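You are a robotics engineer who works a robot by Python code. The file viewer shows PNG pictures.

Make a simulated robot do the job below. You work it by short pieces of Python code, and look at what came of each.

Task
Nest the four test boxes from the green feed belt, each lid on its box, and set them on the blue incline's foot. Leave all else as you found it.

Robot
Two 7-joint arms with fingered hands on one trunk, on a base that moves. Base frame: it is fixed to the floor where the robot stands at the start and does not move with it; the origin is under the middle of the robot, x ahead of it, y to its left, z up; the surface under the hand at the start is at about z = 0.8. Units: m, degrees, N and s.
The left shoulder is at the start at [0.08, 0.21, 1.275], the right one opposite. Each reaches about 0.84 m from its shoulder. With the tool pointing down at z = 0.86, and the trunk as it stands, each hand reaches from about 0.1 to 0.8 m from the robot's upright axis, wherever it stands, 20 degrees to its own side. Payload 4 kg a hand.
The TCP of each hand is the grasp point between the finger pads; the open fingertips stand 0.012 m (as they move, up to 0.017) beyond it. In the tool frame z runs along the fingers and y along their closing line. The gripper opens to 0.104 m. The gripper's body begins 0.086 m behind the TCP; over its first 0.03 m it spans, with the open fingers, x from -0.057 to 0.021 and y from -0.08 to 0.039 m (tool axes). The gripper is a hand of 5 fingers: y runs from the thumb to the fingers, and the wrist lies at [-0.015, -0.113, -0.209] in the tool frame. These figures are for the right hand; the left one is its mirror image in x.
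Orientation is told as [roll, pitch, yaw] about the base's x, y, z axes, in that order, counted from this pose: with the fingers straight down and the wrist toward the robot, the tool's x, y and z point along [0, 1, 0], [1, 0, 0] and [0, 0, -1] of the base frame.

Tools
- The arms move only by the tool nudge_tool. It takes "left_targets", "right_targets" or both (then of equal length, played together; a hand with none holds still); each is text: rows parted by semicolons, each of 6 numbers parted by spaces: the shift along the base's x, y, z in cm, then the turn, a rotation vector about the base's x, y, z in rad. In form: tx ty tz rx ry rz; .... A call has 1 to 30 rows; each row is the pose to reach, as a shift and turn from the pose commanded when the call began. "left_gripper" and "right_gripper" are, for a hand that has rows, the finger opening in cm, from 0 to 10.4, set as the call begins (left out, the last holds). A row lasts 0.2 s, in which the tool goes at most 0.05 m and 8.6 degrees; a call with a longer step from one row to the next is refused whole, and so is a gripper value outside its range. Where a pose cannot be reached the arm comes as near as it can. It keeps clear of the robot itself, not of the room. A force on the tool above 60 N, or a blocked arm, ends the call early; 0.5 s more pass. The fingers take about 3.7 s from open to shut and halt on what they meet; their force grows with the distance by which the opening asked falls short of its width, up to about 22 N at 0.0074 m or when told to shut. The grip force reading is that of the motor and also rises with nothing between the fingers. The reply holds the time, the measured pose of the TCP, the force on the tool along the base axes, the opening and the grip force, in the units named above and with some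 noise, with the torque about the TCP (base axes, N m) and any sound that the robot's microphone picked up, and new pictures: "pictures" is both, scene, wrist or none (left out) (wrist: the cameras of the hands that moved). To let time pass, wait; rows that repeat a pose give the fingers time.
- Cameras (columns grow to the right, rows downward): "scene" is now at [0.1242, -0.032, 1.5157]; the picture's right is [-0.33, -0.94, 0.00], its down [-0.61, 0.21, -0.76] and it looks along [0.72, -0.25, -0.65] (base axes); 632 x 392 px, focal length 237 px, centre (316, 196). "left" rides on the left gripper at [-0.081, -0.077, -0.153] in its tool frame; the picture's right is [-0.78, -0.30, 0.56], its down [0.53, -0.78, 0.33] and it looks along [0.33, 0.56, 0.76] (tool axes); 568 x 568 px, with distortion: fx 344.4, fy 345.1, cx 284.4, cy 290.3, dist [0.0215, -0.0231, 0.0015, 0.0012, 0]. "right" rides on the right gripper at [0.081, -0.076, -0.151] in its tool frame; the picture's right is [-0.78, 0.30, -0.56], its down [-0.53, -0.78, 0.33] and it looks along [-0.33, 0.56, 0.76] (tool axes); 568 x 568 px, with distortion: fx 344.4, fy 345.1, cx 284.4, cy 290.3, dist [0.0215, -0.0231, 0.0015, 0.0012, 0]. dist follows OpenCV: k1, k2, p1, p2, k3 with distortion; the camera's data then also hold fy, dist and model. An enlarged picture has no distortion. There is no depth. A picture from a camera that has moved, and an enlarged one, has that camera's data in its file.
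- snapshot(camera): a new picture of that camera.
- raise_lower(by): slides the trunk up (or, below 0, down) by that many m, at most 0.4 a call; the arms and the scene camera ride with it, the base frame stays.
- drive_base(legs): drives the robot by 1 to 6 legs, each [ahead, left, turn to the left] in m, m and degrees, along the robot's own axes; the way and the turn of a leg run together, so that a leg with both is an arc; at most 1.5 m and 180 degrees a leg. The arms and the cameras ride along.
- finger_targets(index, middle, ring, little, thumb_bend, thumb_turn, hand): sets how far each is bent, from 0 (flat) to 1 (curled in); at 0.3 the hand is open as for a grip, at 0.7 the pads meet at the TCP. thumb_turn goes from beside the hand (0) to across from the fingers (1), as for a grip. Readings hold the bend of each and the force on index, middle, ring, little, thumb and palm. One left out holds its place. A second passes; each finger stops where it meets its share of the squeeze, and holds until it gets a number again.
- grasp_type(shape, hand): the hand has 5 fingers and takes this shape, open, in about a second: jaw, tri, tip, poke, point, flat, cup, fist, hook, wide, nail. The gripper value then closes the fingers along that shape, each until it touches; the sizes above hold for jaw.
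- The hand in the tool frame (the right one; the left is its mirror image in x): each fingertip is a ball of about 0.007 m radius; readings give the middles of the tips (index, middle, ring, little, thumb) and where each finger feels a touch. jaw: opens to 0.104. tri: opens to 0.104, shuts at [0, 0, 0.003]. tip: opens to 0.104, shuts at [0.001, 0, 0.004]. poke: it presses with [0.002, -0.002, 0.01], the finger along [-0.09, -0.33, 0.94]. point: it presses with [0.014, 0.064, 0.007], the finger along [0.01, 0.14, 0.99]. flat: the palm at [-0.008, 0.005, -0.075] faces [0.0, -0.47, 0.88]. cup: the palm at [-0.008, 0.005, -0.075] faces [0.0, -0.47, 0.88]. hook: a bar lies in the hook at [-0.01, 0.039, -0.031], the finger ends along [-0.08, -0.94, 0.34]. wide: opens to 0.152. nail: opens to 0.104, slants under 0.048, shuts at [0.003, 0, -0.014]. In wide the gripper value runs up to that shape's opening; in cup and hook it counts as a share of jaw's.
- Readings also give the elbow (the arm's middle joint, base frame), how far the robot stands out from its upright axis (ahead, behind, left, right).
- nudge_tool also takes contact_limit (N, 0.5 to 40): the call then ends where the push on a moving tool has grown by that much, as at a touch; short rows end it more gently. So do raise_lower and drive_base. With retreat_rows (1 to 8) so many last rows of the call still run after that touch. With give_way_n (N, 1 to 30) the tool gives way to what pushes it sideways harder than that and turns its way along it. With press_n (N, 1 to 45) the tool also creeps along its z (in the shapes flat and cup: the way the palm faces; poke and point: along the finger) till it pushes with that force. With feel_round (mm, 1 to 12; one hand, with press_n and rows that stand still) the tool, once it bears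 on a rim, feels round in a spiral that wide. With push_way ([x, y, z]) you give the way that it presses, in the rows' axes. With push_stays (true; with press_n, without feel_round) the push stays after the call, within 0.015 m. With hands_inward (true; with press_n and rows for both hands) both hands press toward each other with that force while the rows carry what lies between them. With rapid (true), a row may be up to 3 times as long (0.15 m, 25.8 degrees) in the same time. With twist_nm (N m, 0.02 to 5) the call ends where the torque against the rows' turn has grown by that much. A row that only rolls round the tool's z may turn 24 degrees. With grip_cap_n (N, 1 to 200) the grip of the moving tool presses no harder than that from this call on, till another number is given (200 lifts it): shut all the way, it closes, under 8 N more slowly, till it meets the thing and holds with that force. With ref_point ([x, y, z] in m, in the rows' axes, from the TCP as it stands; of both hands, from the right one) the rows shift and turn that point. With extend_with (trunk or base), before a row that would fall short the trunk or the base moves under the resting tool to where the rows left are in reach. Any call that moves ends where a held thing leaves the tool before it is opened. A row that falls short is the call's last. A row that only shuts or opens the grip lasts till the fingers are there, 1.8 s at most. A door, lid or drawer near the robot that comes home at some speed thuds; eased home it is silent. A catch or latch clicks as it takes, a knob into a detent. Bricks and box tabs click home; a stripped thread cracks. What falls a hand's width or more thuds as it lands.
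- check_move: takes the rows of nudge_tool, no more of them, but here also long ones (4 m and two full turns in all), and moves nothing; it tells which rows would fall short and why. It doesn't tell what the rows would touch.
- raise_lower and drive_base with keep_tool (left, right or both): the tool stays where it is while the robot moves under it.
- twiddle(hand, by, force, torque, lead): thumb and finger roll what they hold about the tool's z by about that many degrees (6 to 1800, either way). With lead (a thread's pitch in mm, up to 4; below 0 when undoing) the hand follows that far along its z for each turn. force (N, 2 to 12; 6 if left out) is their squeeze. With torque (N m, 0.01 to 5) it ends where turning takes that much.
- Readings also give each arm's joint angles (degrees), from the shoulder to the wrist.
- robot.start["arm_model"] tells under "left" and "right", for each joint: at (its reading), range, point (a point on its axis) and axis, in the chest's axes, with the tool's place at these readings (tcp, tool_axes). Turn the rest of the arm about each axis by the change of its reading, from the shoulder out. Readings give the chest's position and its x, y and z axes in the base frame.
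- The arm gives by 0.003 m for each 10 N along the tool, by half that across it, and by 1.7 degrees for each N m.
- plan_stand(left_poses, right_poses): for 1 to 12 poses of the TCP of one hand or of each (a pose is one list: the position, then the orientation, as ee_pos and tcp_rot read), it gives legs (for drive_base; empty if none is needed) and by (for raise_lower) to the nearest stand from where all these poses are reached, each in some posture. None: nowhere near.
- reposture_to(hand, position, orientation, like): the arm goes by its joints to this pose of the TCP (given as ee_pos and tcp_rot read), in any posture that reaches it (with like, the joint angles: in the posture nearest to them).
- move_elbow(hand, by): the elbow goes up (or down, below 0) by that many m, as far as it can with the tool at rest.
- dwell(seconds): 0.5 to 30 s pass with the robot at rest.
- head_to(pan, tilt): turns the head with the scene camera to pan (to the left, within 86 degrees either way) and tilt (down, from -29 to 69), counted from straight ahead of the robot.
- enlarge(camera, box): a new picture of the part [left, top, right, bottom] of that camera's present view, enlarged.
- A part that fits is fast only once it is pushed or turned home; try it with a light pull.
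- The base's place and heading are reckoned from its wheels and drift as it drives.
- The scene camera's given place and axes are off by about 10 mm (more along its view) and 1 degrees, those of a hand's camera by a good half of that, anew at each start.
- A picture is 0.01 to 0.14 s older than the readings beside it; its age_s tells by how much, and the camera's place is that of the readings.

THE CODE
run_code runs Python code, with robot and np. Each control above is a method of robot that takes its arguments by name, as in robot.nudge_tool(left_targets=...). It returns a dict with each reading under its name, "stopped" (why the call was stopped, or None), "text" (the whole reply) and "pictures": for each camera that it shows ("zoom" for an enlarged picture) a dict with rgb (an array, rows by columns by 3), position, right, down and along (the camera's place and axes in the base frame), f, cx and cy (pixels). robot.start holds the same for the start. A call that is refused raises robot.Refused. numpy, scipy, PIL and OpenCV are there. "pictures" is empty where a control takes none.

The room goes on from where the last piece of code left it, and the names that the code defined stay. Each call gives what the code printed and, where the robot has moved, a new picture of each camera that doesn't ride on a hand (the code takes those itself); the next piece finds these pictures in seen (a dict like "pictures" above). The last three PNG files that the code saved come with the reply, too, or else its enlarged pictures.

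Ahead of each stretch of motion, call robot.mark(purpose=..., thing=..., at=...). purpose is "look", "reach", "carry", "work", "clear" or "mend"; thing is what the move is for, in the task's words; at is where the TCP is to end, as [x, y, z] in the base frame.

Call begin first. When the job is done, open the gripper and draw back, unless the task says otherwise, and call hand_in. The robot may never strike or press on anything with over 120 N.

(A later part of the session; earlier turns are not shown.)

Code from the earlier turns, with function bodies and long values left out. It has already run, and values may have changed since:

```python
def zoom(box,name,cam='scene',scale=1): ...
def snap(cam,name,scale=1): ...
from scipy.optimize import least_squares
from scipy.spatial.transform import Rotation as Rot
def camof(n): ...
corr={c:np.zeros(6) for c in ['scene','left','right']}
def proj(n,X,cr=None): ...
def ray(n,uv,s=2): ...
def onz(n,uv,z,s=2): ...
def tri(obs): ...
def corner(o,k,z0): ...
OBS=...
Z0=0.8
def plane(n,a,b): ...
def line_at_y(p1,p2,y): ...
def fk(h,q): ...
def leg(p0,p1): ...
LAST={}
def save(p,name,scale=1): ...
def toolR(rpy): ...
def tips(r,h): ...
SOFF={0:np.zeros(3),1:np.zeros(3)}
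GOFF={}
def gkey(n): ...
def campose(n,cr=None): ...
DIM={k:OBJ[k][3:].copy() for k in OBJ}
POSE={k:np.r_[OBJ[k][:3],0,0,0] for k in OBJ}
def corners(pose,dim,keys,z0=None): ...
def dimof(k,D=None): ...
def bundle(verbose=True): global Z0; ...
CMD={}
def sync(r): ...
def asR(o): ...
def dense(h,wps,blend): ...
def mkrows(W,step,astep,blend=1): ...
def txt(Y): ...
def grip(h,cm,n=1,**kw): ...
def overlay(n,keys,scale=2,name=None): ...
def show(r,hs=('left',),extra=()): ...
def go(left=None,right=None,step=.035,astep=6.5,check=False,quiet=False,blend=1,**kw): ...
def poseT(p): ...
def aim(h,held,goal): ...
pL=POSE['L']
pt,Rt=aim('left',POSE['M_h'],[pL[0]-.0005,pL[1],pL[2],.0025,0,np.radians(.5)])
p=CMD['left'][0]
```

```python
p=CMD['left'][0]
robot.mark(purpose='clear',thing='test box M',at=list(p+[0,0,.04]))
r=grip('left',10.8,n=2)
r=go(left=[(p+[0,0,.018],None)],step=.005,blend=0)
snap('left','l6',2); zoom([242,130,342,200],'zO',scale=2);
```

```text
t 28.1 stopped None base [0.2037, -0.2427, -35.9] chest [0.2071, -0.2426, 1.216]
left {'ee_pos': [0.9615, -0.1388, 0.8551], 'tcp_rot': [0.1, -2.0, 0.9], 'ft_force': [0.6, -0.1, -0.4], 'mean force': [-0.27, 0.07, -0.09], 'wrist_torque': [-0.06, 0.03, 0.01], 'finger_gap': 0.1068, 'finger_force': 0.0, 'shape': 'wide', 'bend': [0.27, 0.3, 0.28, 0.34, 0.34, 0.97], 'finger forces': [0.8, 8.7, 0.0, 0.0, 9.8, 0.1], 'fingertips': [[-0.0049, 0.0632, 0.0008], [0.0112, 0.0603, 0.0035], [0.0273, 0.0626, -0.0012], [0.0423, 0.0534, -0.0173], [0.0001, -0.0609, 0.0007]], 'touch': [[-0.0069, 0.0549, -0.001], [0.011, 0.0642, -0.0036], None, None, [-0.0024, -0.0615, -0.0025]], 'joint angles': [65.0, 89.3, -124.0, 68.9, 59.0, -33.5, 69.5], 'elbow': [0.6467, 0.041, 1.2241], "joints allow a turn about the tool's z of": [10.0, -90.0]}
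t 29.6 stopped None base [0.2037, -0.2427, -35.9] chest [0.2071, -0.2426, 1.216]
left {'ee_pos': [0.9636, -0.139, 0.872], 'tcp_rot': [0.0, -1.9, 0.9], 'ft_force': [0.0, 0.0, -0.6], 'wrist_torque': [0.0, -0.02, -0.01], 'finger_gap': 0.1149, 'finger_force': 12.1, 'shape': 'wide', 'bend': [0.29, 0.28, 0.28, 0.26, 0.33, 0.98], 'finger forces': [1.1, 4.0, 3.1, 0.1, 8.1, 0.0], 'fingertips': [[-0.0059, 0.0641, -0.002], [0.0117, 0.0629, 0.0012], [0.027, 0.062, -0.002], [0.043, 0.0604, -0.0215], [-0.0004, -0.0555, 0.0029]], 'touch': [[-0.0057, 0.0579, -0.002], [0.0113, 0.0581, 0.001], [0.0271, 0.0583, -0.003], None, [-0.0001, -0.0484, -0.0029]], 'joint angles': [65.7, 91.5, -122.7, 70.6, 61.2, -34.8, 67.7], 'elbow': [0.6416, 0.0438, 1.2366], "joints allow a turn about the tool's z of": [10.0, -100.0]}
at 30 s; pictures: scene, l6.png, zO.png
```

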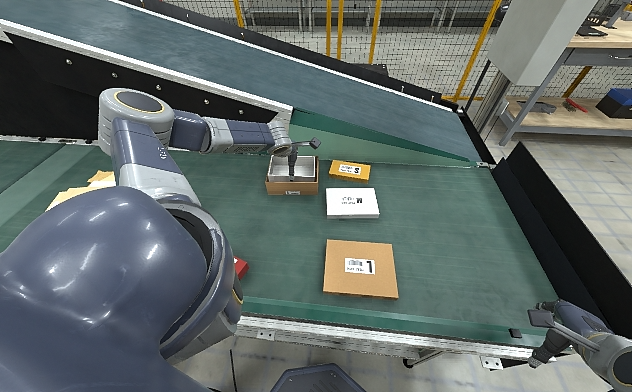

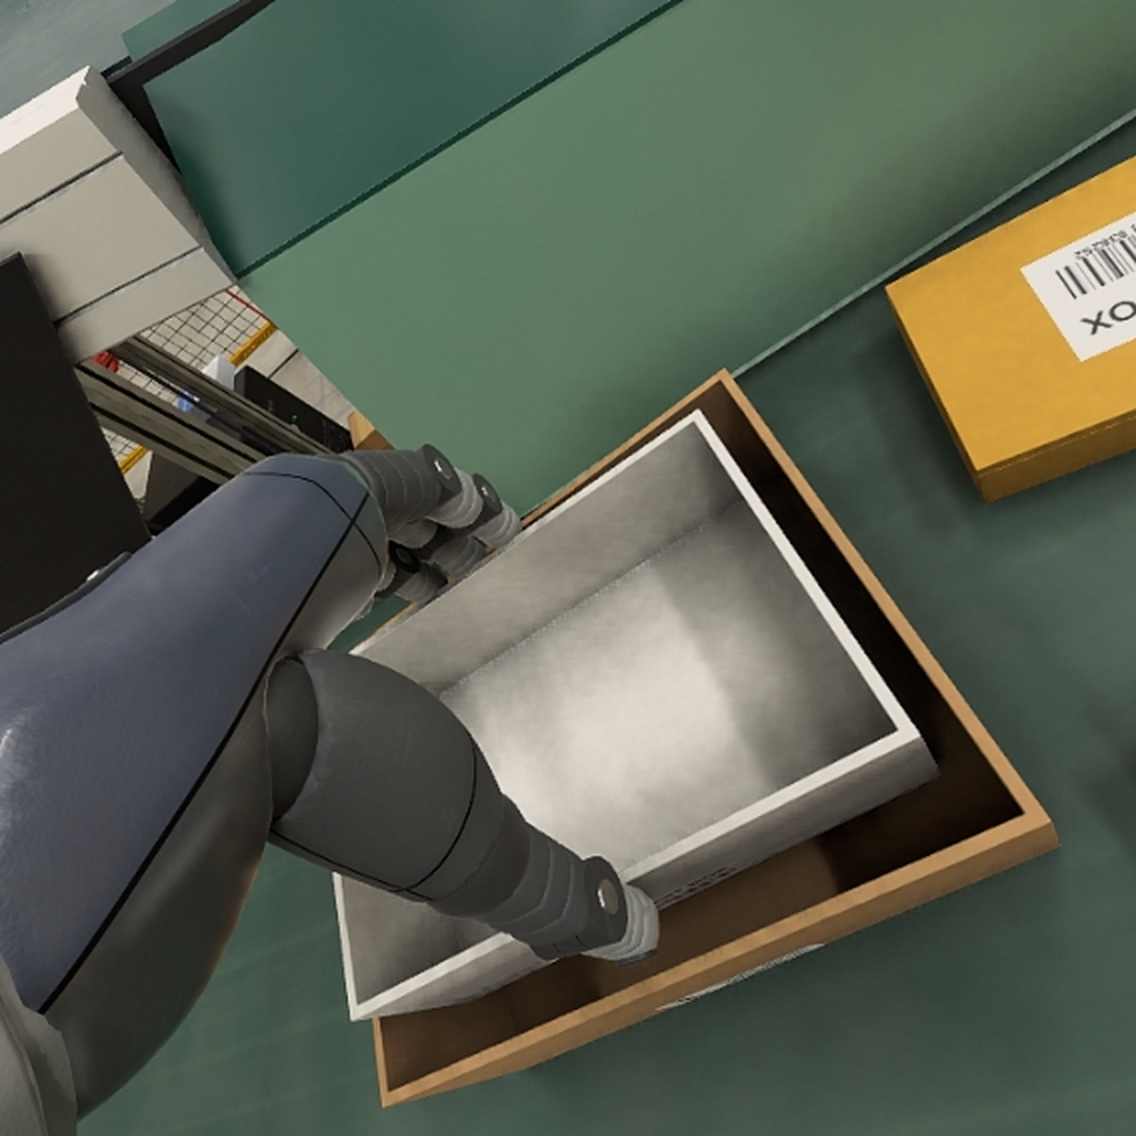

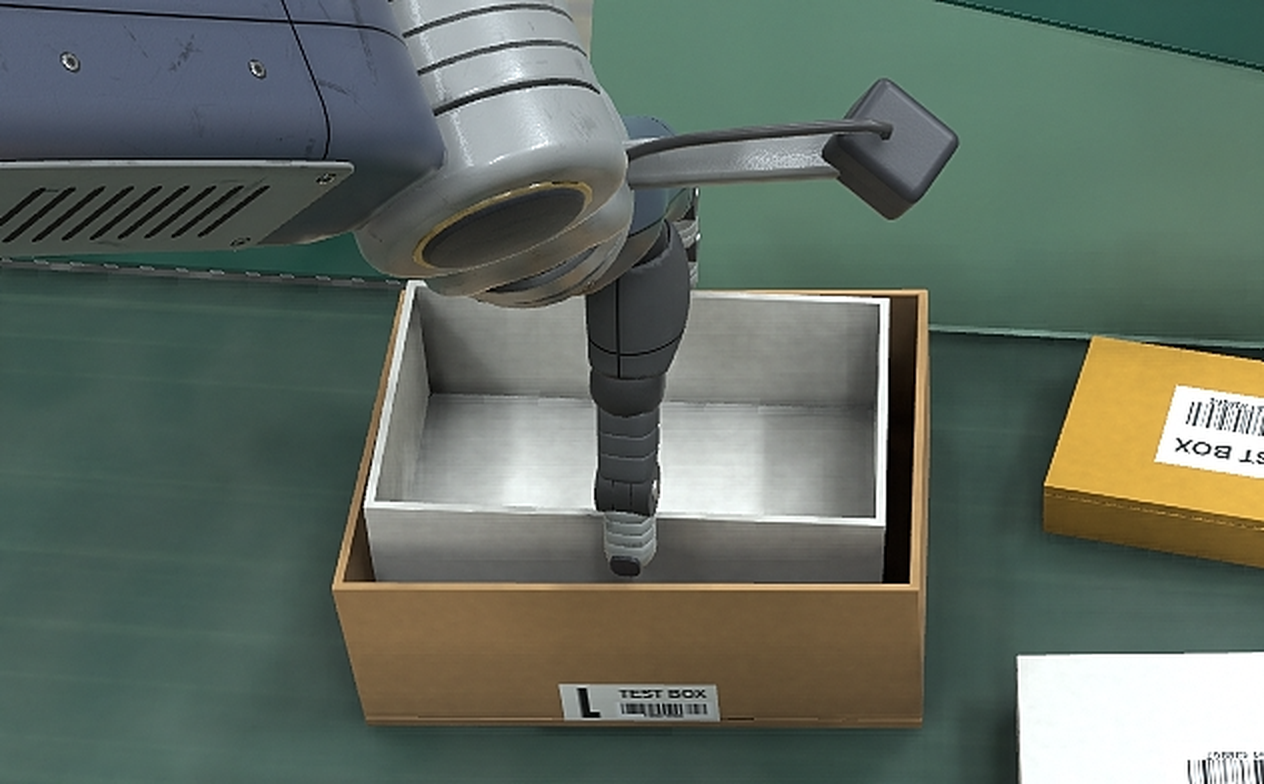

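```python
def fit(obs,free=(),init=None,zfree=()):
    ks=list(obs); gs=list({gkey(n) for v in obs.values() for n in v})
    for k in ks:
        if init and k in init: POSE[k]=np.array(init[k],float)
    base={k:POSE[k].copy() for k in ks}
    def un(x): return {k:x[6*i:6*i+6] for i,k in enumerate(ks)},{g:x[6*(len(ks)+i):6*(len(ks)+i)+6] for i,g in enumerate(gs)}
    def res(x,lab=None):
        Q,G=un(x); r=[]
        for k,v in obs.items():
            for n,d in v.items():
                e=proj(n,corners(Q[k],dimof(k),d),(corr,SOFF,G))*2-np.array(list(d.values())); r.append(e.ravel()/1.2)
                if lab is not None: lab.append((k,n,float(np.abs(e).max().round(1))))
            if k not in free: r.append((Q[k][3:]-base[k][3:])/[.0002,.001,.001])
            else: r.append((Q[k][3:]-base[k][3:])/[.05,.1,.1])
            if '_' not in k: r.append((Q[k][:3]-base[k][:3])/[.001,.001,.004])
        for v in G.values(): r+=[v[:3]/.0007,v[3:]/np.radians(.1)]
        return np.concatenate(r)
    s=least_squares(res,np.r_[np.concatenate([base[k] for k in ks]),np.zeros(6*len(gs))],loss='soft_l1',f_scale=2,x_scale=.001)
    Q,G=un(s.x); POSE.update(Q); GOFF.update(G); lab=[];res(s.x,lab); print(lab)
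    sd,_=un(np.sqrt(np.diag(np.linalg.pinv(s.jac.T@s.jac))))
    for k in ks: print(k,Q[k][[0,1,3]],'rpy',np.degrees(Q[k][[4,5,2]]).round(2),'sd',sd[k][[0,1,3]],np.degrees(sd[k][[4,5,2]]).round(2))
fit({'L_2':{'l6':dict(tFR=(725,367),tNR=(1050,822),tNL=(385,1107),bNR=(1059,845)),'zO':dict(tFR=(927,289),tNR=(921,590),tNL=(332,589),bNL=(367,725),bNR=(922,727))},
 'M_g':{'l6':dict(tFR=(697,408),tNR=(920,737),tNL=(353,1021),bNR=(942,773)),'zO':dict(tFR=(888,297),tNR=(885,526),tNL=(365,507))},
 'Sl':{'l6':dict(tFL=(885,285),tNL=(977,471),bNL=(985,502)),'zO':dict(tFL=(1092,337),tNL=(1044,485),bNL=(1044,530))}},free=['M_g'],init={'L_2':POSE['L'],'M_g':POSE['M_h']})
print(DIM,Z0); print(tips(LAST,'left'))
```

```text
[('L_2', 'l6', 1.2), ('L_2', 'zO', 1.8), ('M_g', 'l6', 1.7), ('M_g', 'zO', 0.7), ('Sl', 'l6', 1.1), ('Sl', 'zO', 1.1)]
L_2 [ 0.9632 -0.1388 -0.0001] rpy [-0.   -0.02  0.94] sd [0.0007 0.0006 0.0002] [0.05 0.06 0.11]
M_g [ 0.967  -0.134   0.0232] rpy [ 3.68 -1.28  1.88] sd [0.0007 0.0006 0.0004] [0.22 0.26 0.14]
Sl [ 1.0071 -0.3482  0.    ] rpy [ -0.   -0.  -12.3] sd [0.0007 0.0006 0.0002] [0.06 0.06 0.17]
{'L': array([0.143 , 0.1789, 0.0618]), 'Sl': array([0.0796, 0.1475, 0.0212]), 'Ml': array([0.1162, 0.1676, 0.0207]), 'M': array([0.159 , 0.1074, 0.0505]), 'Ll': array([0.1513, 0.187 , 0.0212]), 'XS': array([0.0411, 0.1248, 0.0315]), 'S': array([0.1385, 0.0716, 0.04  ])} 0.7999255878505819
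[[ 1.0277 -0.1439  0.8761]
 [ 1.0263 -0.1263  0.8729]
 [ 1.0251 -0.111   0.8761]
 [ 1.0226 -0.0951  0.8955]
 [ 0.9082 -0.1403  0.8673]]
at 30 s; pictures: none, as the robot has not moved
```

```python
pL=POSE['L_2']
CMD['left']=(np.array(LAST['left_ee_pos'])*.5+CMD['left'][0]*.5,toolR(LAST['left_tcp_rot']))
pt,Rt=aim('left',POSE['M_g'],[pL[0],pL[1],pL[2],.0095,np.radians(.5),0]); print(pt)
robot.mark(purpose='mend',thing='test box M',at=list(pt))
r=go(left=[(pt+[0,0,.008],Rt),(pt,Rt)],step=.004,astep=2,blend=0,contact_limit=8)
robot.mark(purpose='clear',thing='test box M',at=list(pt+[0,0,.035]))
def release(h,cm,dz=(.001,.003,.009,.02,.035),**kw):
    Y=np.zeros((len(dz),6));Y[:,2]=dz
    r=robot.nudge_tool(**{h+'_targets':txt(Y),h+'_gripper':cm},**kw); show(r,(h,))
    CMD[h]=(np.array(r[h+'_ee_pos']) if r['stopped'] else CMD[h][0]+Y[-1,:3],CMD[h][1]); return r
r=release('left',12.0)
snap('left','l7',2); zoom([242,130,342,200],'zP',scale=2);
```

```text
[ 0.9598 -0.141   0.8592]
t 31.0 stopped None base [0.2037, -0.2427, -35.9] chest [0.2072, -0.2426, 1.216]
left {'ee_pos': [0.9584, -0.1424, 0.8601], 'tcp_rot': [-3.1, -0.9, 0.0], 'ft_force': [-0.2, 0.2, -0.5], 'wrist_torque': [0.02, -0.01, 0.01], 'finger_gap': 0.108, 'finger_force': 9.1, 'shape': 'wide', 'bend': [0.29, 0.28, 0.28, 0.26, 0.32, 0.98], 'finger forces': [0.7, 3.8, 3.8, 0.0, 8.1, 0.1], 'fingertips': [[-0.0059, 0.0641, -0.002], [0.0117, 0.0629, 0.0012], [0.0273, 0.0632, -0.0011], [0.043, 0.0604, -0.0215], [0.0012, -0.0544, 0.0034]], 'touch': [[-0.0057, 0.0575, -0.0007], [0.011, 0.0574, 0.001], [0.0273, 0.0583, -0.0018], None, [-0.0004, -0.0494, -0.001]], 'joint angles': [67.1, 89.3, -122.2, 69.2, 64.7, -31.4, 63.4], 'elbow': [0.642, 0.0499, 1.22], "joints allow a turn about the tool's z of": [10.0, -100.0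]}
t 32.5 stopped None base [0.2036, -0.2427, -35.9] chest [0.2061, -0.2431, 1.2146]
left {'ee_pos': [0.9597, -0.1422, 0.8938], 'tcp_rot': [-3.1, -0.9, 0.0], 'ft_force': [1.0, -1.0, -0.3], 'wrist_torque': [-0.01, -0.01, 0.01], 'finger_gap': 0.1186, 'finger_force': 0.0, 'shape': 'wide', 'bend': [0.26, 0.26, 0.25, 0.21, 0.05, 0.98], 'finger forces': [0.1, 0.0, 0.0, 0.1, 0.0, 0.0], 'fingertips': [[-0.0061, 0.0662, -0.0015], [0.0106, 0.0672, -0.0007], [0.0279, 0.0673, -0.0038], [0.0422, 0.0633, -0.0232], [0.0002, -0.068, -0.0032]], 'joint angles': [67.9, 93.8, -120.7, 71.9, 69.4, -33.6, 60.9], 'elbow': [0.6387, 0.0523, 1.2453], "joints allow a turn about the tool's z of": [10.0, -100.0]}
at 32 s; pictures: scene, l7.png, zP.png
```

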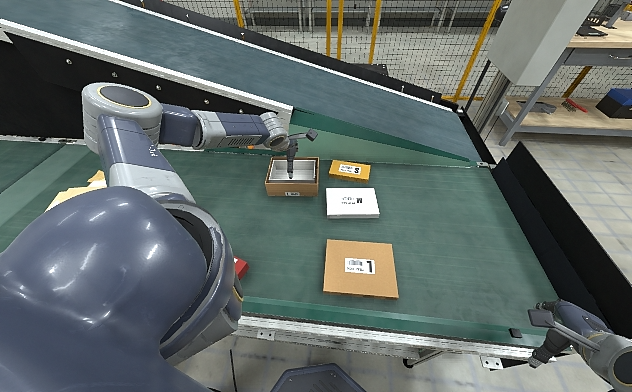

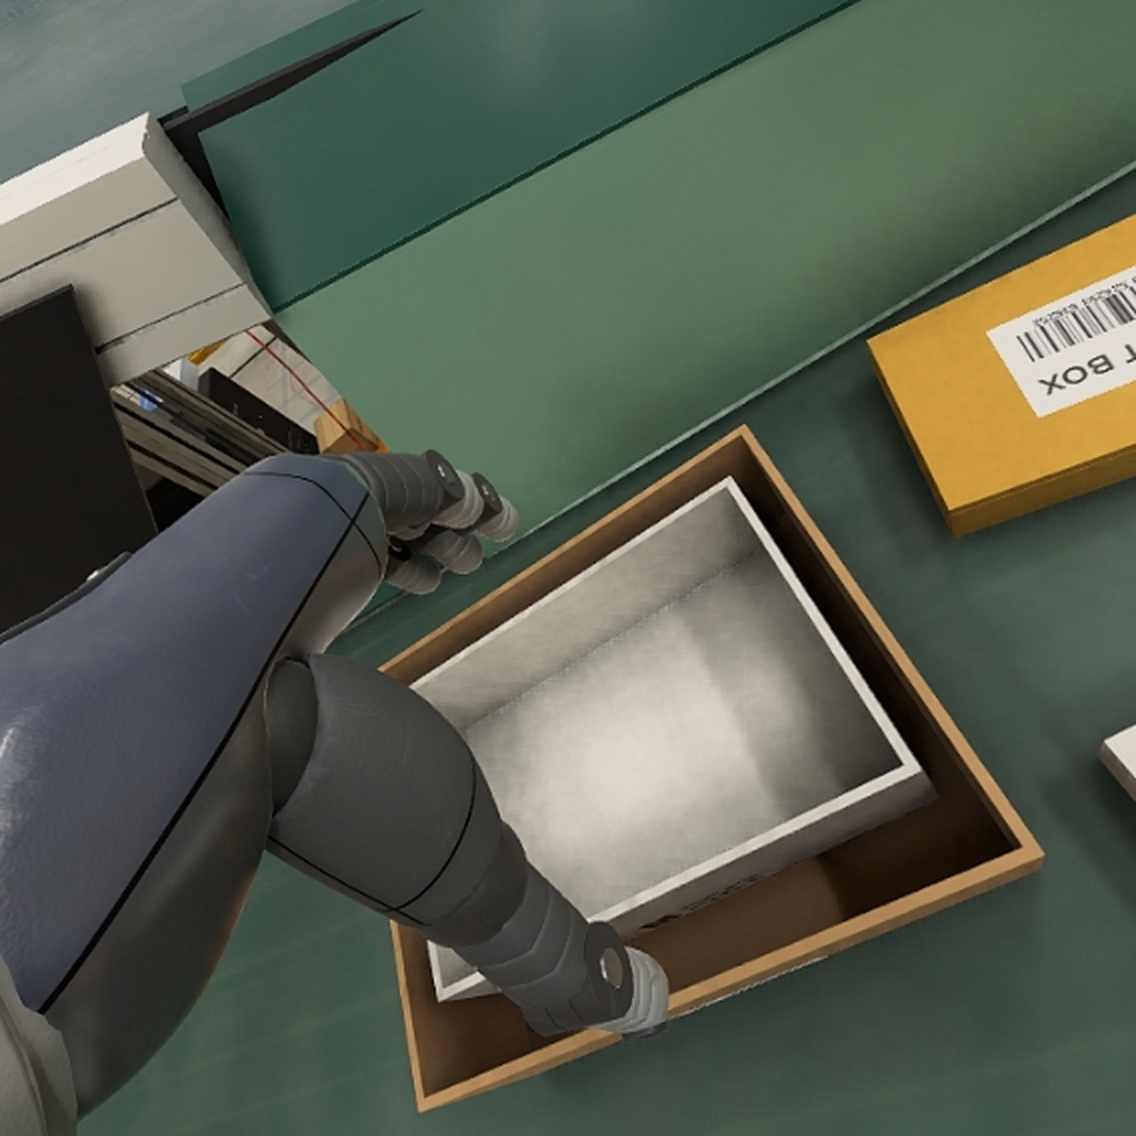

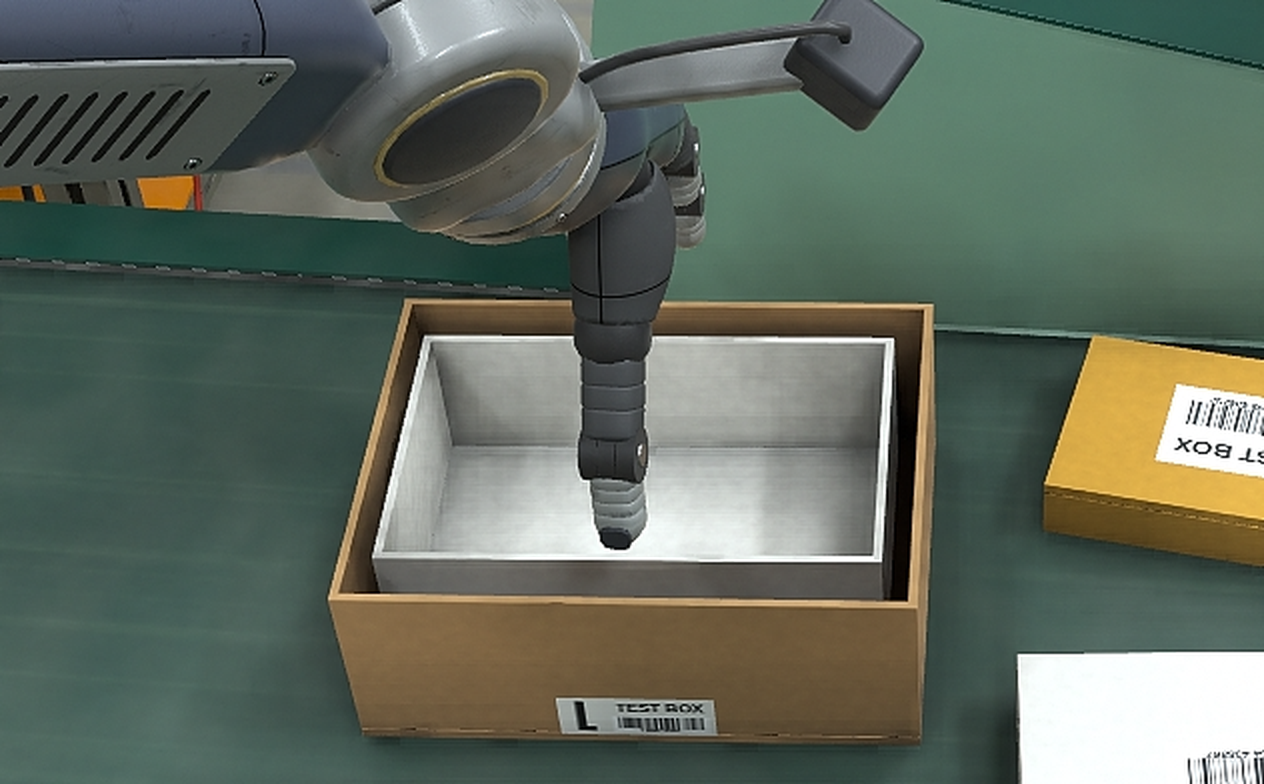

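```python
fit({'L_2':{'l7':dict(tFR=(745,424),tNR=(1044,853),tNL=(418,1112)),'zP':dict(tFL=(405,298),tFR=(933,304),tNR=(917,608),tNL=(328,598),bNL=(363,736),bNR=(920,745))},
 'M_1':{'l7':dict(tFR=(731,476),tNR=(921,769),tNL=(437,1002)),'zP':dict(tFL=(424,336),tFR=(894,338),tNR=(882,562),tNL=(372,558))},
 'Sl':{'l7':dict(tFL=(867,341),tNL=(949,511),bNL=(958,538)),'zP':dict(tFL=(1092,336),tNL=(1044,485),bNL=(1044,529))}},free=['M_1'],init={'M_1':[.96,-.138,0,.0025,0,0]})
pS=POSE['S']; yS=np.degrees(pS[2])
for yaw in (yS-90,yS+90):
    w=[([.90,-.03,.905],[0,0,yaw*.3]),([pS[0],pS[1],.885],[0,0,yaw])]
    go(left=w,check=True)
for uv in [(128,15),(85,325)]: print(onz('zC',uv,.8))
for uv in [(75,648),(105,757)]: print(onz('lA',uv,.8),onz('lA',uv,.83))
```

```text
[('L_2', 'l7', 1.1), ('L_2', 'zP', 1.4), ('M_1', 'l7', 1.0), ('M_1', 'zP', 0.6), ('Sl', 'l7', 2.8), ('Sl', 'zP', 1.4)]
L_2 [ 0.9569 -0.1404 -0.0001] rpy [ 0.02 -0.01 -0.09] sd [0.0006 0.0006 0.0002] [0.06 0.06 0.1 ]
M_1 [ 0.9645 -0.1379  0.0042] rpy [0.08 0.29 0.41] sd [0.0007 0.0007 0.0004] [0.22 0.26 0.14]
Sl [ 1.0068 -0.349   0.    ] rpy [ -0.    0.  -12.2] sd [0.0007 0.0006 0.0002] [0.06 0.06 0.18]
17 ['every row is in reach']
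16 ['every row is in reach']
[0.9255 0.2735 0.8   ]
[0.7754 0.2766 0.8   ]
[0.6926 0.2821 0.8   ] [0.6677 0.2585 0.83  ]
[0.6453 0.2806 0.8   ] [0.6245 0.2571 0.83  ]
at 32 s; pictures: scene
```

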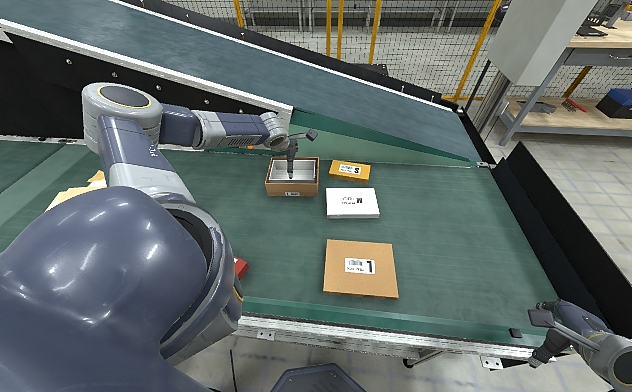

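```python
yaw=yS-90
robot.mark(purpose='reach',thing='test box S',at=[pS[0],pS[1],.842])
w=[([pS[0]-.002,pS[1],.885],[0,0,yaw])]
if not go(left=w,check=True): w=[([.90,-.03,.905],[0,0,yaw*.3])]+w
r=go(left=w,left_gripper=8.6)
snap('left','l8',2); overlay('l8',['S','XS'])
```

```text
17 ['every row is in reach']
t 36.4 stopped None base [0.2037, -0.2427, -35.9] chest [0.206, -0.2417, 1.2142]
left {'ee_pos': [0.7095, 0.1912, 0.8834], 'tcp_rot': [0.2, -0.1, -94.5], 'ft_force': [-0.4, -1.0, 0.5], 'wrist_torque': [0.02, 0.01, -0.02], 'finger_gap': 0.085, 'finger_force': 0.1, 'shape': 'wide', 'bend': [0.37, 0.37, 0.37, 0.37, 0.38, 0.98], 'finger forces': [0.0, 0.1, 0.1, 0.0, 0.0, 0.0], 'fingertips': [[-0.0062, 0.0497, 0.0029], [0.0108, 0.0499, 0.0042], [0.027, 0.051, 0.0001], [0.0417, 0.0502, -0.0165], [-0.0009, -0.0511, 0.0033]], 'joint angles': [104.6, 86.0, -117.5, 38.2, 138.5, -94.0, -131.5], 'elbow': [0.4829, 0.1655, 1.2035], "joints allow a turn about the tool's z of": [50.0, -10.0]}
l8 S {'tFL': (488, 947), 'tFR': (443, 747), 'tNL': (879, 749), 'tNR': (753, 545), 'bFL': (557, 939), 'bFR': (507, 761), 'bNL': (907, 768), 'bNR': (791, 586)}
l8 XS {'tFL': (598, 431), 'tFR': (590, 220), 'tNL': (689, 395), 'tNR': (666, 176), 'bFL': (634, 466), 'bFR': (622, 264), 'bNL': (720, 435), 'bNR': (694, 226)}
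at 36 s; pictures: scene, l8.png
```

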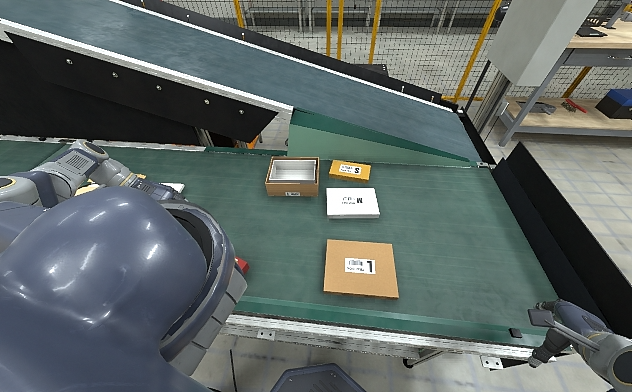

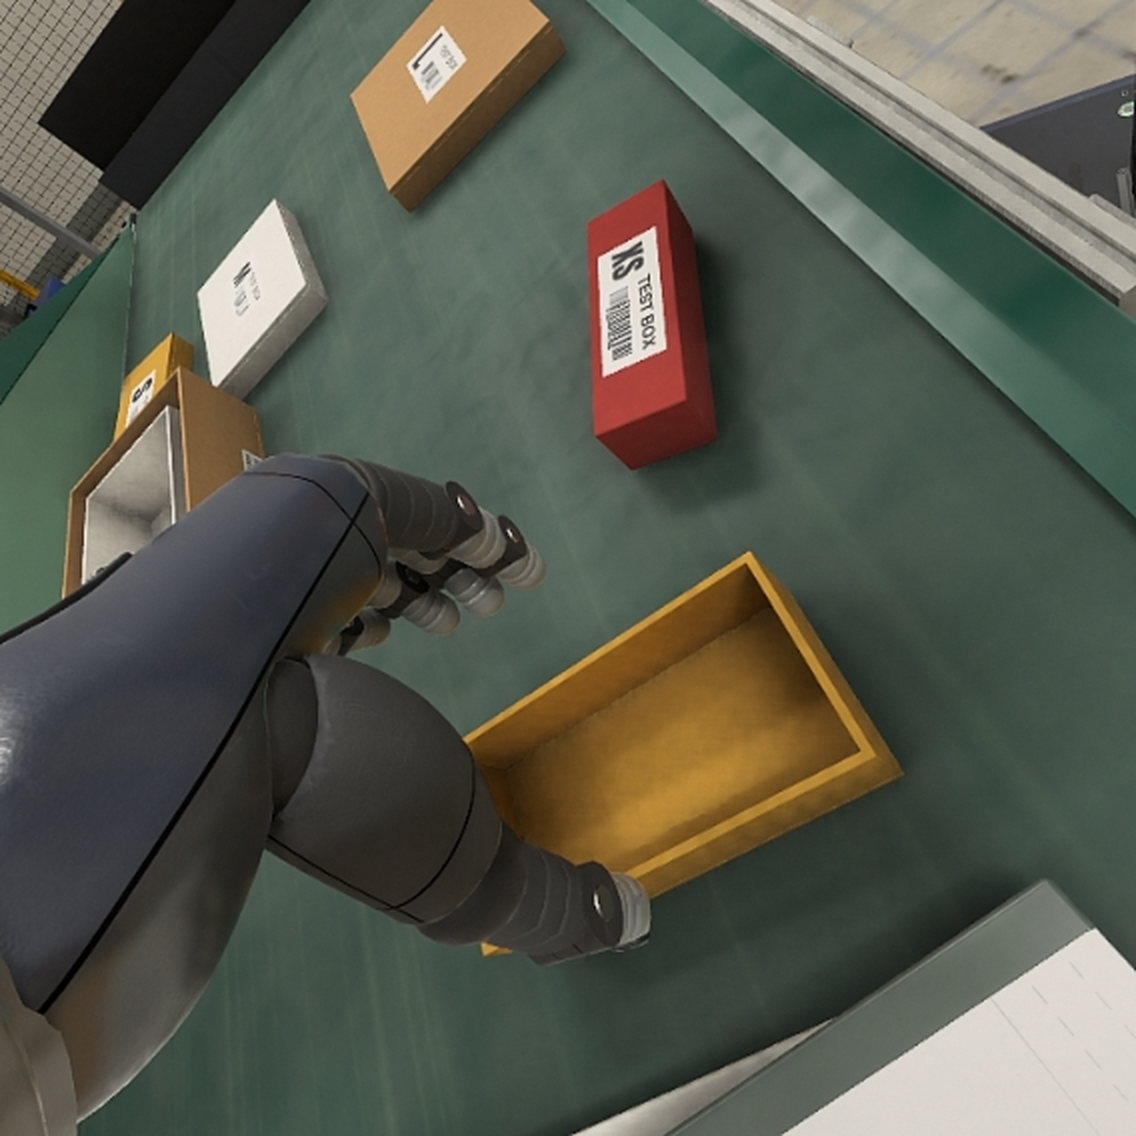

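```python
for k in ('M_h',): OBS.pop(k,None)
OBS['S']['l8']=dict(tFL=(484,955),tNL=(876,756),tNR=(750,550),bNL=(904,774))
OBS['XS']['l8']=dict(tFL=(594,435),tFR=(587,223),tNL=(686,400),tNR=(663,179),bFL=(632,470),bNL=(717,438))
OBS['Ll']['l8']=dict(tFL=(390,191),bFL=(411,212),tFR=(351,95),bNL=(567,49))
OBS['XS'].pop('zK')
bundle()
pS=POSE['S']; yaw=np.degrees(pS[2])-90
r=go(left=[([pS[0]-.002,pS[1],.8385],[0,0,yaw])],step=.014)
r=grip('left',6.0,n=3,grip_cap_n=12)
snap('left','l9',2);
```

```text
[('Ml', 'zA', [[-0.1, 0.3], [-0.0, -0.3], [-0.3, 0.3], [-0.7, 1.3], [-3.0, -0.6], [0.4, -0.8]]), ('M', 'rA', [[-1.1, 0.3], [0.2, -0.1], [0.5, -0.7], [-0.1, 0.3], [-0.6, 2.5], [-1.6, -0.5]]), ('L_1', 'zN', [[1.4, -1.1], [-0.6, -0.3], [-3.7, 0.6], [1.1, 0.2], [-0.3, 0.6], [-0.2, -0.1]]), ('tip', 'lA', [-2.1, 7.1]), ('tip', 'lA', [-3.2, 5.5]), ('tip', 'lA', [-5.2, 3.4]), ('tip', 'rC', [0.3, -1.6]), ('tip', 'rC', [-2.3, -0.5]), ('tip', 'rC', [2.8, 7.2])]
L [ 0.9601 -0.137   0.    ] [0.   0.   1.42] [0.1431 0.179  0.0619] sd [0.0007 0.0005 0.0019] [0.0004 0.0003 0.0002]
Sl [ 1.0065 -0.3488  0.    ] [ -0.     0.   -12.37] [0.0796 0.1475 0.0212] sd [0.0009 0.0006 0.0022] [0.0004 0.0003 0.0003]
Ml [ 0.8497 -0.3457  0.    ] [0.   0.   1.93] [0.1163 0.1677 0.0207] sd [0.0007 0.0006 0.0021] [0.0004 0.0004 0.0003]
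M [ 0.6264 -0.1437  0.    ] [0.   0.   2.76] [0.1591 0.1074 0.0505] sd [0.0005 0.0006 0.0017] [0.0003 0.0002 0.0002]
Ll [ 0.6158 -0.3534  0.    ] [ 0.    0.   -3.19] [0.1513 0.1872 0.0212] sd [0.0007 0.0007 0.0017] [0.0003 0.0004 0.0003]
XS [0.6195 0.0202 0.    ] [  0.     0.   -25.08] [0.0411 0.125  0.0314] sd [0.0005 0.0006 0.0019] [0.0002 0.0002 0.0002]
S [0.7131 0.1915 0.    ] [ 0.    0.   -4.24] [0.1388 0.0718 0.0399] sd [0.0006 0.0006 0.0023] [0.0004 0.0003 0.0003]
L_1 [ 0.9573 -0.1373  0.    ] [0.   0.   1.17] [0.1431 0.179  0.0619] sd [0.0007 0.0005 0.0025] [0.0004 0.0003 0.0002]
scene [0.0007 0.0036 0.0116] [-0.301  -1.0516  0.6233] [0.0011 0.0011 0.0012]
left [ 0.0036 -0.0005 -0.0031] [0.0532 0.78   0.354 ] [0.0005 0.0005 0.0008]
right [-0.0025  0.0004 -0.0141] [-0.2198  0.4471 -0.5301] [0.0006 0.0006 0.0011]
z0 0.7997553780633855 [0.0008] {0: array([ 0.0021,  0.0014, -0.0136]), 1: array([0., 0., 0.])}
t 37.8 stopped None base [0.2037, -0.2427, -35.9] chest [0.2062, -0.2418, 1.2142]
left {'ee_pos': [0.7115, 0.192, 0.8382], 'tcp_rot': [0.1, 0.0, -94.4], 'ft_force': [0.1, 0.3, -0.2], 'wrist_torque': [-0.01, 0.04, 0.01], 'finger_gap': 0.085, 'finger_force': 0.1, 'shape': 'wide', 'bend': [0.37, 0.37, 0.37, 0.37, 0.38, 0.98], 'finger forces': [0.0, 0.0, 0.0, 0.1, 0.1, 0.0], 'fingertips': [[-0.0062, 0.0497, 0.0029], [0.0108, 0.0499, 0.0042], [0.027, 0.051, 0.0001], [0.0417, 0.0502, -0.0165], [-0.0009, -0.0511, 0.0033]], 'joint angles': [101.6, 79.6, -116.8, 30.9, 135.6, -92.9, -135.2], 'elbow': [0.4982, 0.1569, 1.171], "joints allow a turn about the tool's z of": [40.0, -20.0]}
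t 39.2 stopped None base [0.2037, -0.2427, -35.9] chest [0.2061, -0.2418, 1.2142]
left {'ee_pos': [0.7118, 0.1919, 0.8381], 'tcp_rot': [0.1, -0.1, -94.4], 'ft_force': [-0.8, 0.5, 0.2], 'mean force': [-0.23, 0.04, -0.26], 'wrist_torque': [-0.01, 0.02, -0.02], 'finger_gap': 0.0647, 'finger_force': 11.3, 'shape': 'wide', 'bend': [0.44, 0.44, 0.45, 0.49, 0.46, 0.99], 'finger forces': [6.6, 3.6, 1.5, 0.1, 11.6, 0.0], 'fingertips': [[-0.0062, 0.0399, 0.0035], [0.0113, 0.0399, 0.0049], [0.0272, 0.04, -0.0002], [0.0435, 0.0373, -0.0123], [-0.0001, -0.0398, 0.0032]], 'touch': [[-0.0066, 0.0365, 0.0033], [0.011, 0.0343, 0.0039], [0.0271, 0.0352, -0.0001], None, [-0.0002, -0.0351, 0.0036]], 'joint angles': [101.5, 79.5, -116.8, 30.7, 135.6, -93.0, -135.2], 'elbow': [0.5008, 0.1586, 1.1688], "joints allow a turn about the tool's z of": [40.0, -20.0]}
at 39 s; pictures: scene, l9.png
```

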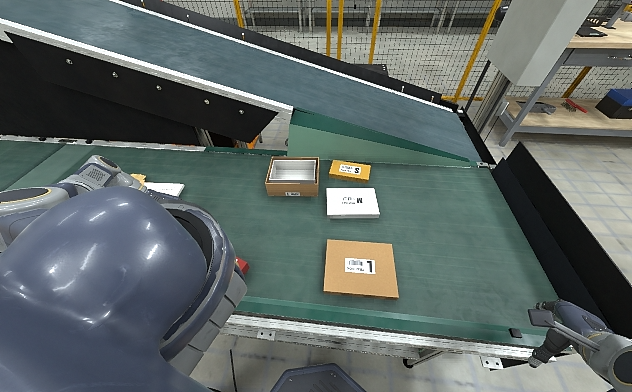

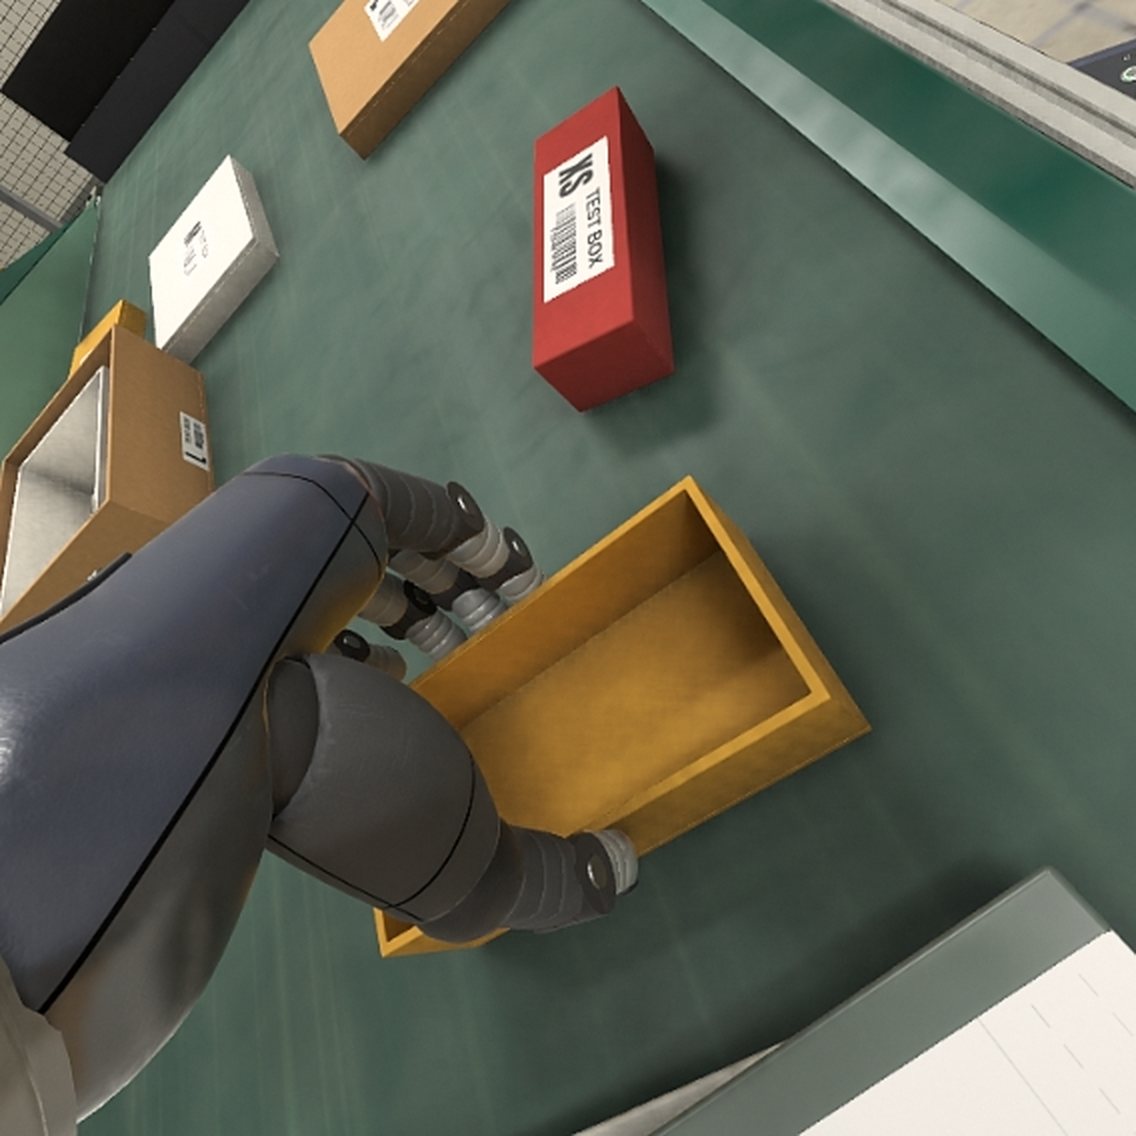

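```python
pM=POSE['M_1']; p=CMD['left'][0]
robot.mark(purpose='carry',thing='test box S',at=[pM[0],pM[1],0.853])
tgt=([pM[0],pM[1]-.0015,.913],[0,0,np.degrees(pM[2])])
w=[(p+[.003,-.003,.04],None),([.79,.09,.915],[0,0,-66]),tgt]
r=go(left=w)
snap('left','l10',2); zoom([242,130,342,200],'zQ',scale=2);
```

```text
t 45.0 stopped None base [0.2036, -0.2427, -35.9] chest [0.2071, -0.2428, 1.2153]
left {'ee_pos': [0.9637, -0.1372, 0.9114], 'tcp_rot': [-0.2, -0.1, 0.2], 'ft_force': [0.7, 0.1, -0.1], 'wrist_torque': [-0.02, 0.0, 0.03], 'finger_gap': 0.0649, 'finger_force': 11.9, 'shape': 'wide', 'bend': [0.45, 0.44, 0.45, 0.49, 0.45, 1.0], 'finger forces': [6.7, 3.1, 1.8, 0.0, 11.6, 0.0], 'fingertips': [[-0.0062, 0.0399, 0.0035], [0.0121, 0.0404, 0.0041], [0.0272, 0.04, -0.0002], [0.0435, 0.0373, -0.0123], [-0.0001, -0.0398, 0.0032]], 'touch': [[-0.0072, 0.0361, 0.0043], [0.0126, 0.0354, 0.0038], [0.0271, 0.0351, -0.0001], None, [-0.0004, -0.0353, 0.0025]], 'joint angles': [59.7, 49.7, -43.0, 71.5, 21.4, -73.6, 19.3], 'elbow': [0.5885, -0.0182, 1.0106], "joints allow a turn about the tool's z of": [90.0, -100.0]}
at 45 s; pictures: scene, l10.png, zQ.png
```

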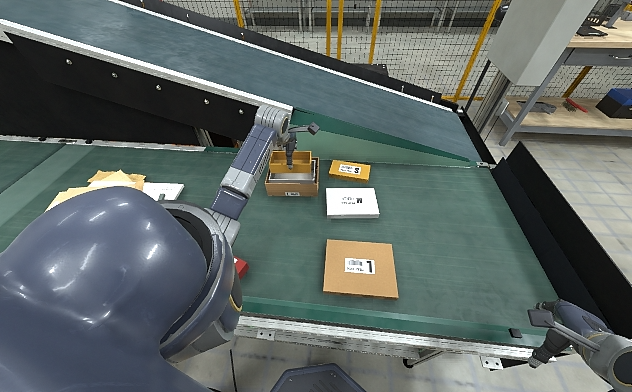

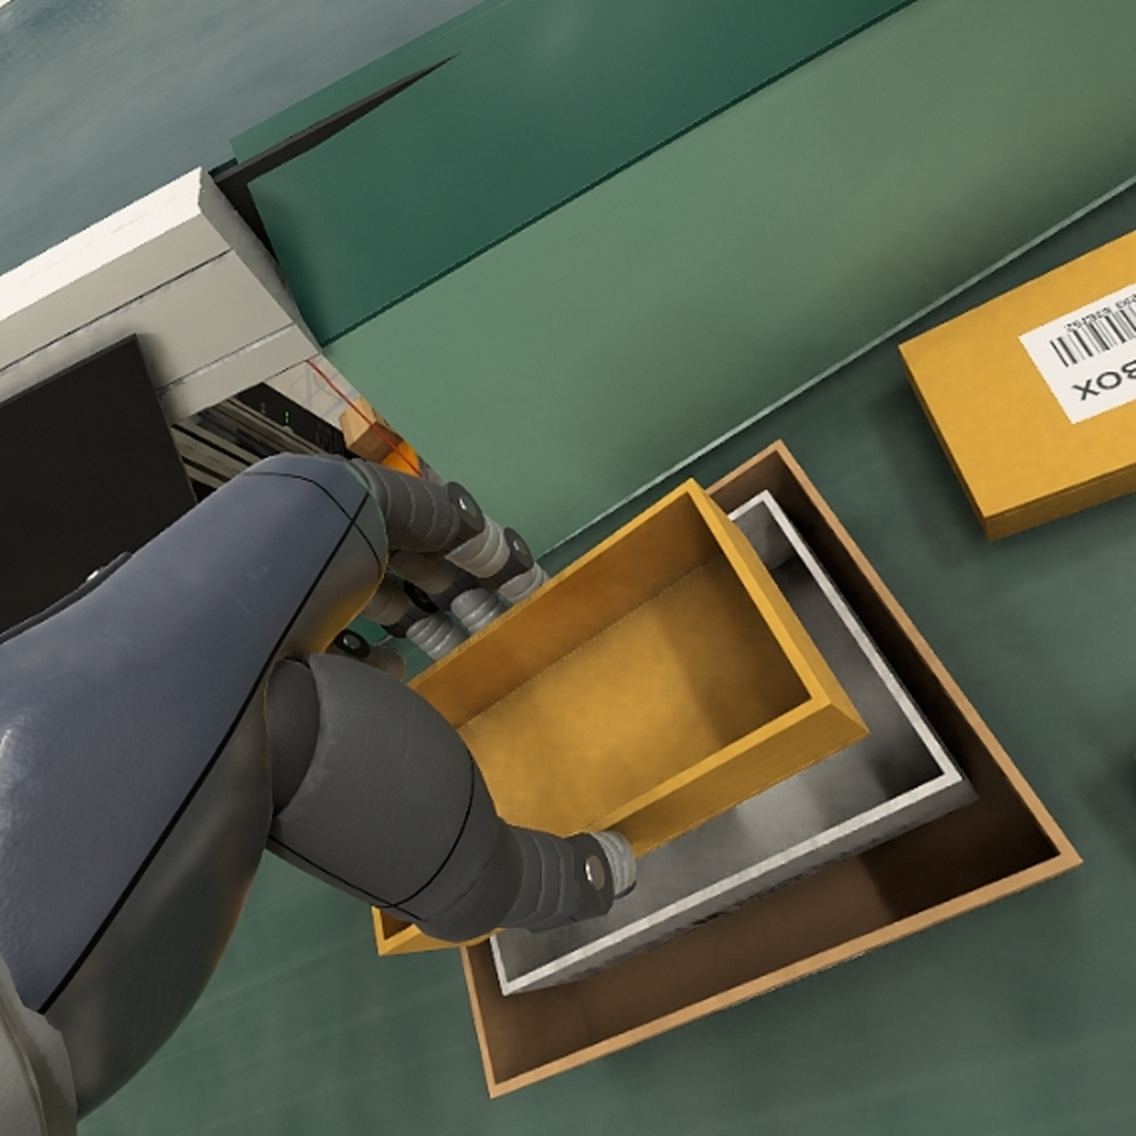

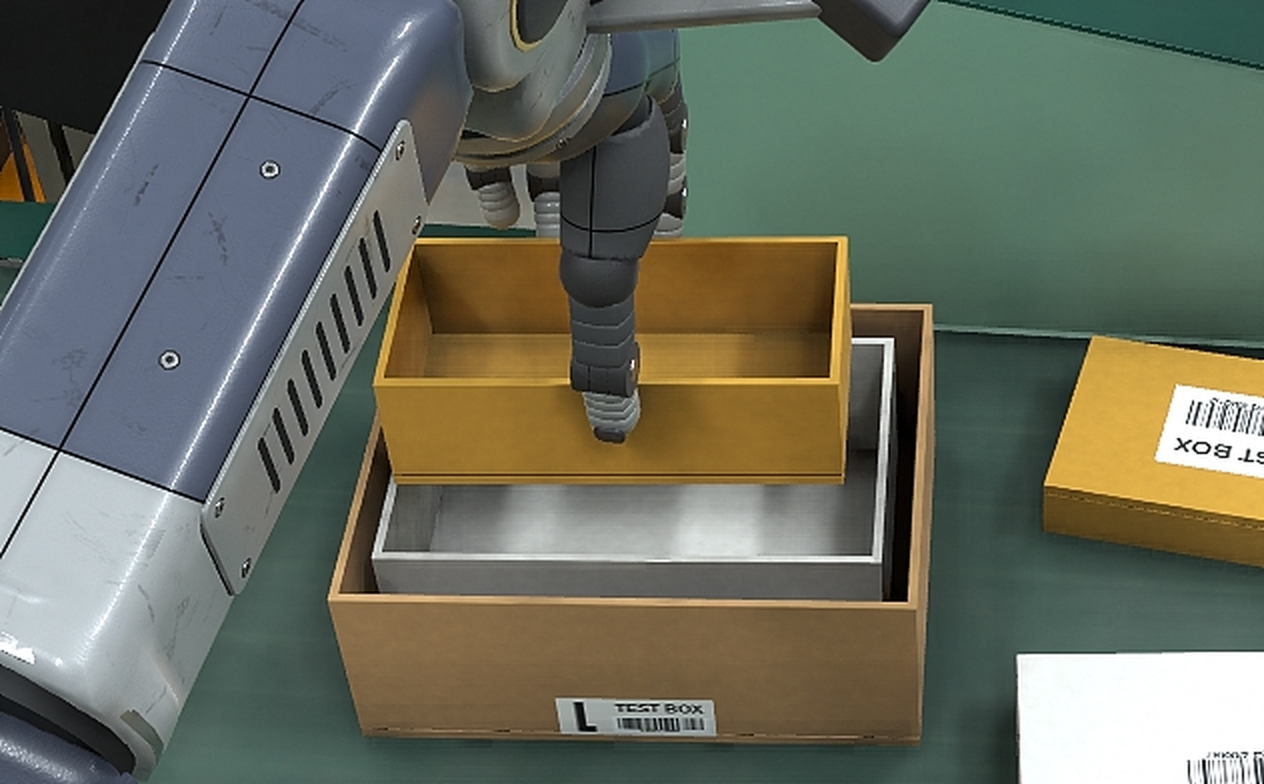

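```python
SLz=dict(tFL=(1092,336),tNL=(1044,485),bNL=(1044,529))
fit({'L_2':{'l10':dict(tFR=(780,439),tNR=(1083,862),tNL=(492,1098)),'zQ':dict(tFR=(932,304),tNR=(917,608),tNL=(328,598),bNL=(363,736),bNR=(920,745))},
 'M_1':{'l10':dict(tFR=(767,490),tNR=(963,779),tNL=(505,995)),'zQ':dict(tFR=(894,338),tNR=(882,562),tNL=(372,558))},
 'S_h':{'l10':dict(tFR=(693,477),tNR=(829,704),tNL=(379,955),bNR=(870,734)),'zQ':dict(tFR=(847,237),tNR=(839,385),tNL=(374,385),bNL=(393,484),bNR=(844,483))},
 'Sl':{'l10':dict(tFL=(898,345),tNL=(981,516),bNL=(988,541)),'zQ':SLz}},free=['S_h','M_1'],init={'S_h':[.963,-.136,0,.073,0,0]})
z=Z0+POSE['S_h'][3]+.04
print('wall S',onz('l10',(811,697),z)-onz('l10',(829,704),z),'M',onz('l10',(946,773),.854)-onz('l10',(963,779),.854),'L',onz('l10',(1061,855),.862)-onz('l10',(1083,862),.862))
print(CMD['left'][0],LAST['left_ee_pos'])
```

```text
[('L_2', 'l10', 0.6), ('L_2', 'zQ', 1.8), ('M_1', 'l10', 0.9), ('M_1', 'zQ', 0.6), ('S_h', 'l10', 2.6), ('S_h', 'zQ', 1.8), ('Sl', 'l10', 1.9), ('Sl', 'zQ', 1.4)]
L_2 [ 0.9568 -0.1396  0.0001] rpy [ 0.02 -0.01 -0.09] sd [0.0006 0.0007 0.0002] [0.05 0.06 0.11]
M_1 [ 0.9645 -0.1375  0.0043] rpy [-0.16  0.2   0.31] sd [0.0008 0.0007 0.0005] [0.3  0.36 0.15]
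S_h [ 0.9615 -0.1346  0.0733] rpy [0.33 0.69 1.13] sd [0.0007 0.0007 0.0004] [0.23 0.36 0.18]
Sl [ 1.0075 -0.3483 -0.    ] rpy [ -0.01   0.   -12.45] sd [0.0007 0.0007 0.0002] [0.06 0.06 0.18]
wall S [0.0031 0.0025 0.    ] M [0.003  0.0027 0.    ] L [0.0028 0.003  0.    ]
[ 0.9645 -0.1394  0.913 ] [0.9637, -0.1372, 0.9114]
at 45 s; pictures: none, as the robot has not moved
```

```python
def aim(h,held,goal):
    a,Ra=poseT(held); b,Rb=poseT(goal); D=Rb@Ra.T
    return b+D@(np.array(LAST[h+'_ee_pos'])-a), D@toolR(LAST[h+'_tcp_rot'])
pM=POSE['M_1']
pt,Rt=aim('left',POSE['S_h'],[pM[0]-.002,pM[1]-.0005,pM[2],.015,0,0]); print(pt)
r=go(left=[(pt+[0,0,.045],Rt),(pt+[0,0,.010],Rt)],step=.016)
e=CMD['left'][0]-r['left_ee_pos']; print(e); e[2]=0
r=go(left=[(pt+e*.7,Rt)],step=.003,contact_limit=5,blend=0)
snap('left','l11',2); zoom([242,130,342,200],'zR',scale=2);
```

```text
[ 0.9642 -0.1403  0.8532]
t 46.5 stopped None base [0.2037, -0.2427, -35.9] chest [0.2071, -0.2428, 1.2153]
left {'ee_pos': [0.963, -0.1408, 0.8646], 'tcp_rot': [-0.7, -0.8, -0.9], 'ft_force': [0.6, -0.3, 0.0], 'wrist_torque': [0.01, 0.0, 0.01], 'finger_gap': 0.0655, 'finger_force': 11.6, 'shape': 'wide', 'bend': [0.44, 0.44, 0.45, 0.49, 0.46, 0.99], 'finger forces': [6.4, 3.6, 1.4, 0.1, 11.3, 0.1], 'fingertips': [[-0.0056, 0.0395, 0.0037], [0.0104, 0.04, 0.0034], [0.0283, 0.0395, 0.0003], [0.0435, 0.0373, -0.0123], [-0.001, -0.0395, 0.0033]], 'touch': [[-0.0061, 0.0361, 0.0036], [0.0103, 0.0355, 0.0037], [0.0275, 0.0339, 0.0001], None, [-0.0007, -0.035, 0.0028]], 'joint angles': [59.9, 44.9, -43.6, 68.3, 19.6, -65.7, 17.7], 'elbow': [0.5709, -0.0278, 0.9884], "joints allow a turn about the tool's z of": [80.0, -90.0]}
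[ 0.0012  0.0005 -0.0014]
t 47.8 stopped None base [0.2036, -0.2427, -35.9] chest [0.2056, -0.2426, 1.2145]
left {'ee_pos': [0.9636, -0.1403, 0.8553], 'tcp_rot': [-0.6, -1.0, -0.7], 'ft_force': [0.3, 1.6, 3.5], 'wrist_torque': [0.04, -0.12, 0.02], 'finger_gap': 0.0648, 'finger_force': 12.3, 'shape': 'wide', 'bend': [0.44, 0.45, 0.45, 0.49, 0.46, 1.0], 'finger forces': [6.5, 7.2, 2.1, 0.1, 14.2, 0.0], 'fingertips': [[-0.0058, 0.0401, 0.0046], [0.0104, 0.04, 0.0034], [0.0269, 0.0397, 0.0001], [0.0435, 0.0373, -0.0123], [-0.0003, -0.0395, 0.0031]], 'touch': [[-0.0054, 0.0356, 0.004], [0.0123, 0.0425, 0.0011], [0.0267, 0.0349, 0.0003], None, [0.0004, -0.0357, 0.0035]], 'joint angles': [59.5, 44.3, -43.6, 67.0, 19.1, -64.0, 17.6], 'elbow': [0.5707, -0.0276, 0.9889], "joints allow a turn about the tool's z of": [80.0, -90.0]}
at 48 s; pictures: scene, l11.png, zR.png
```

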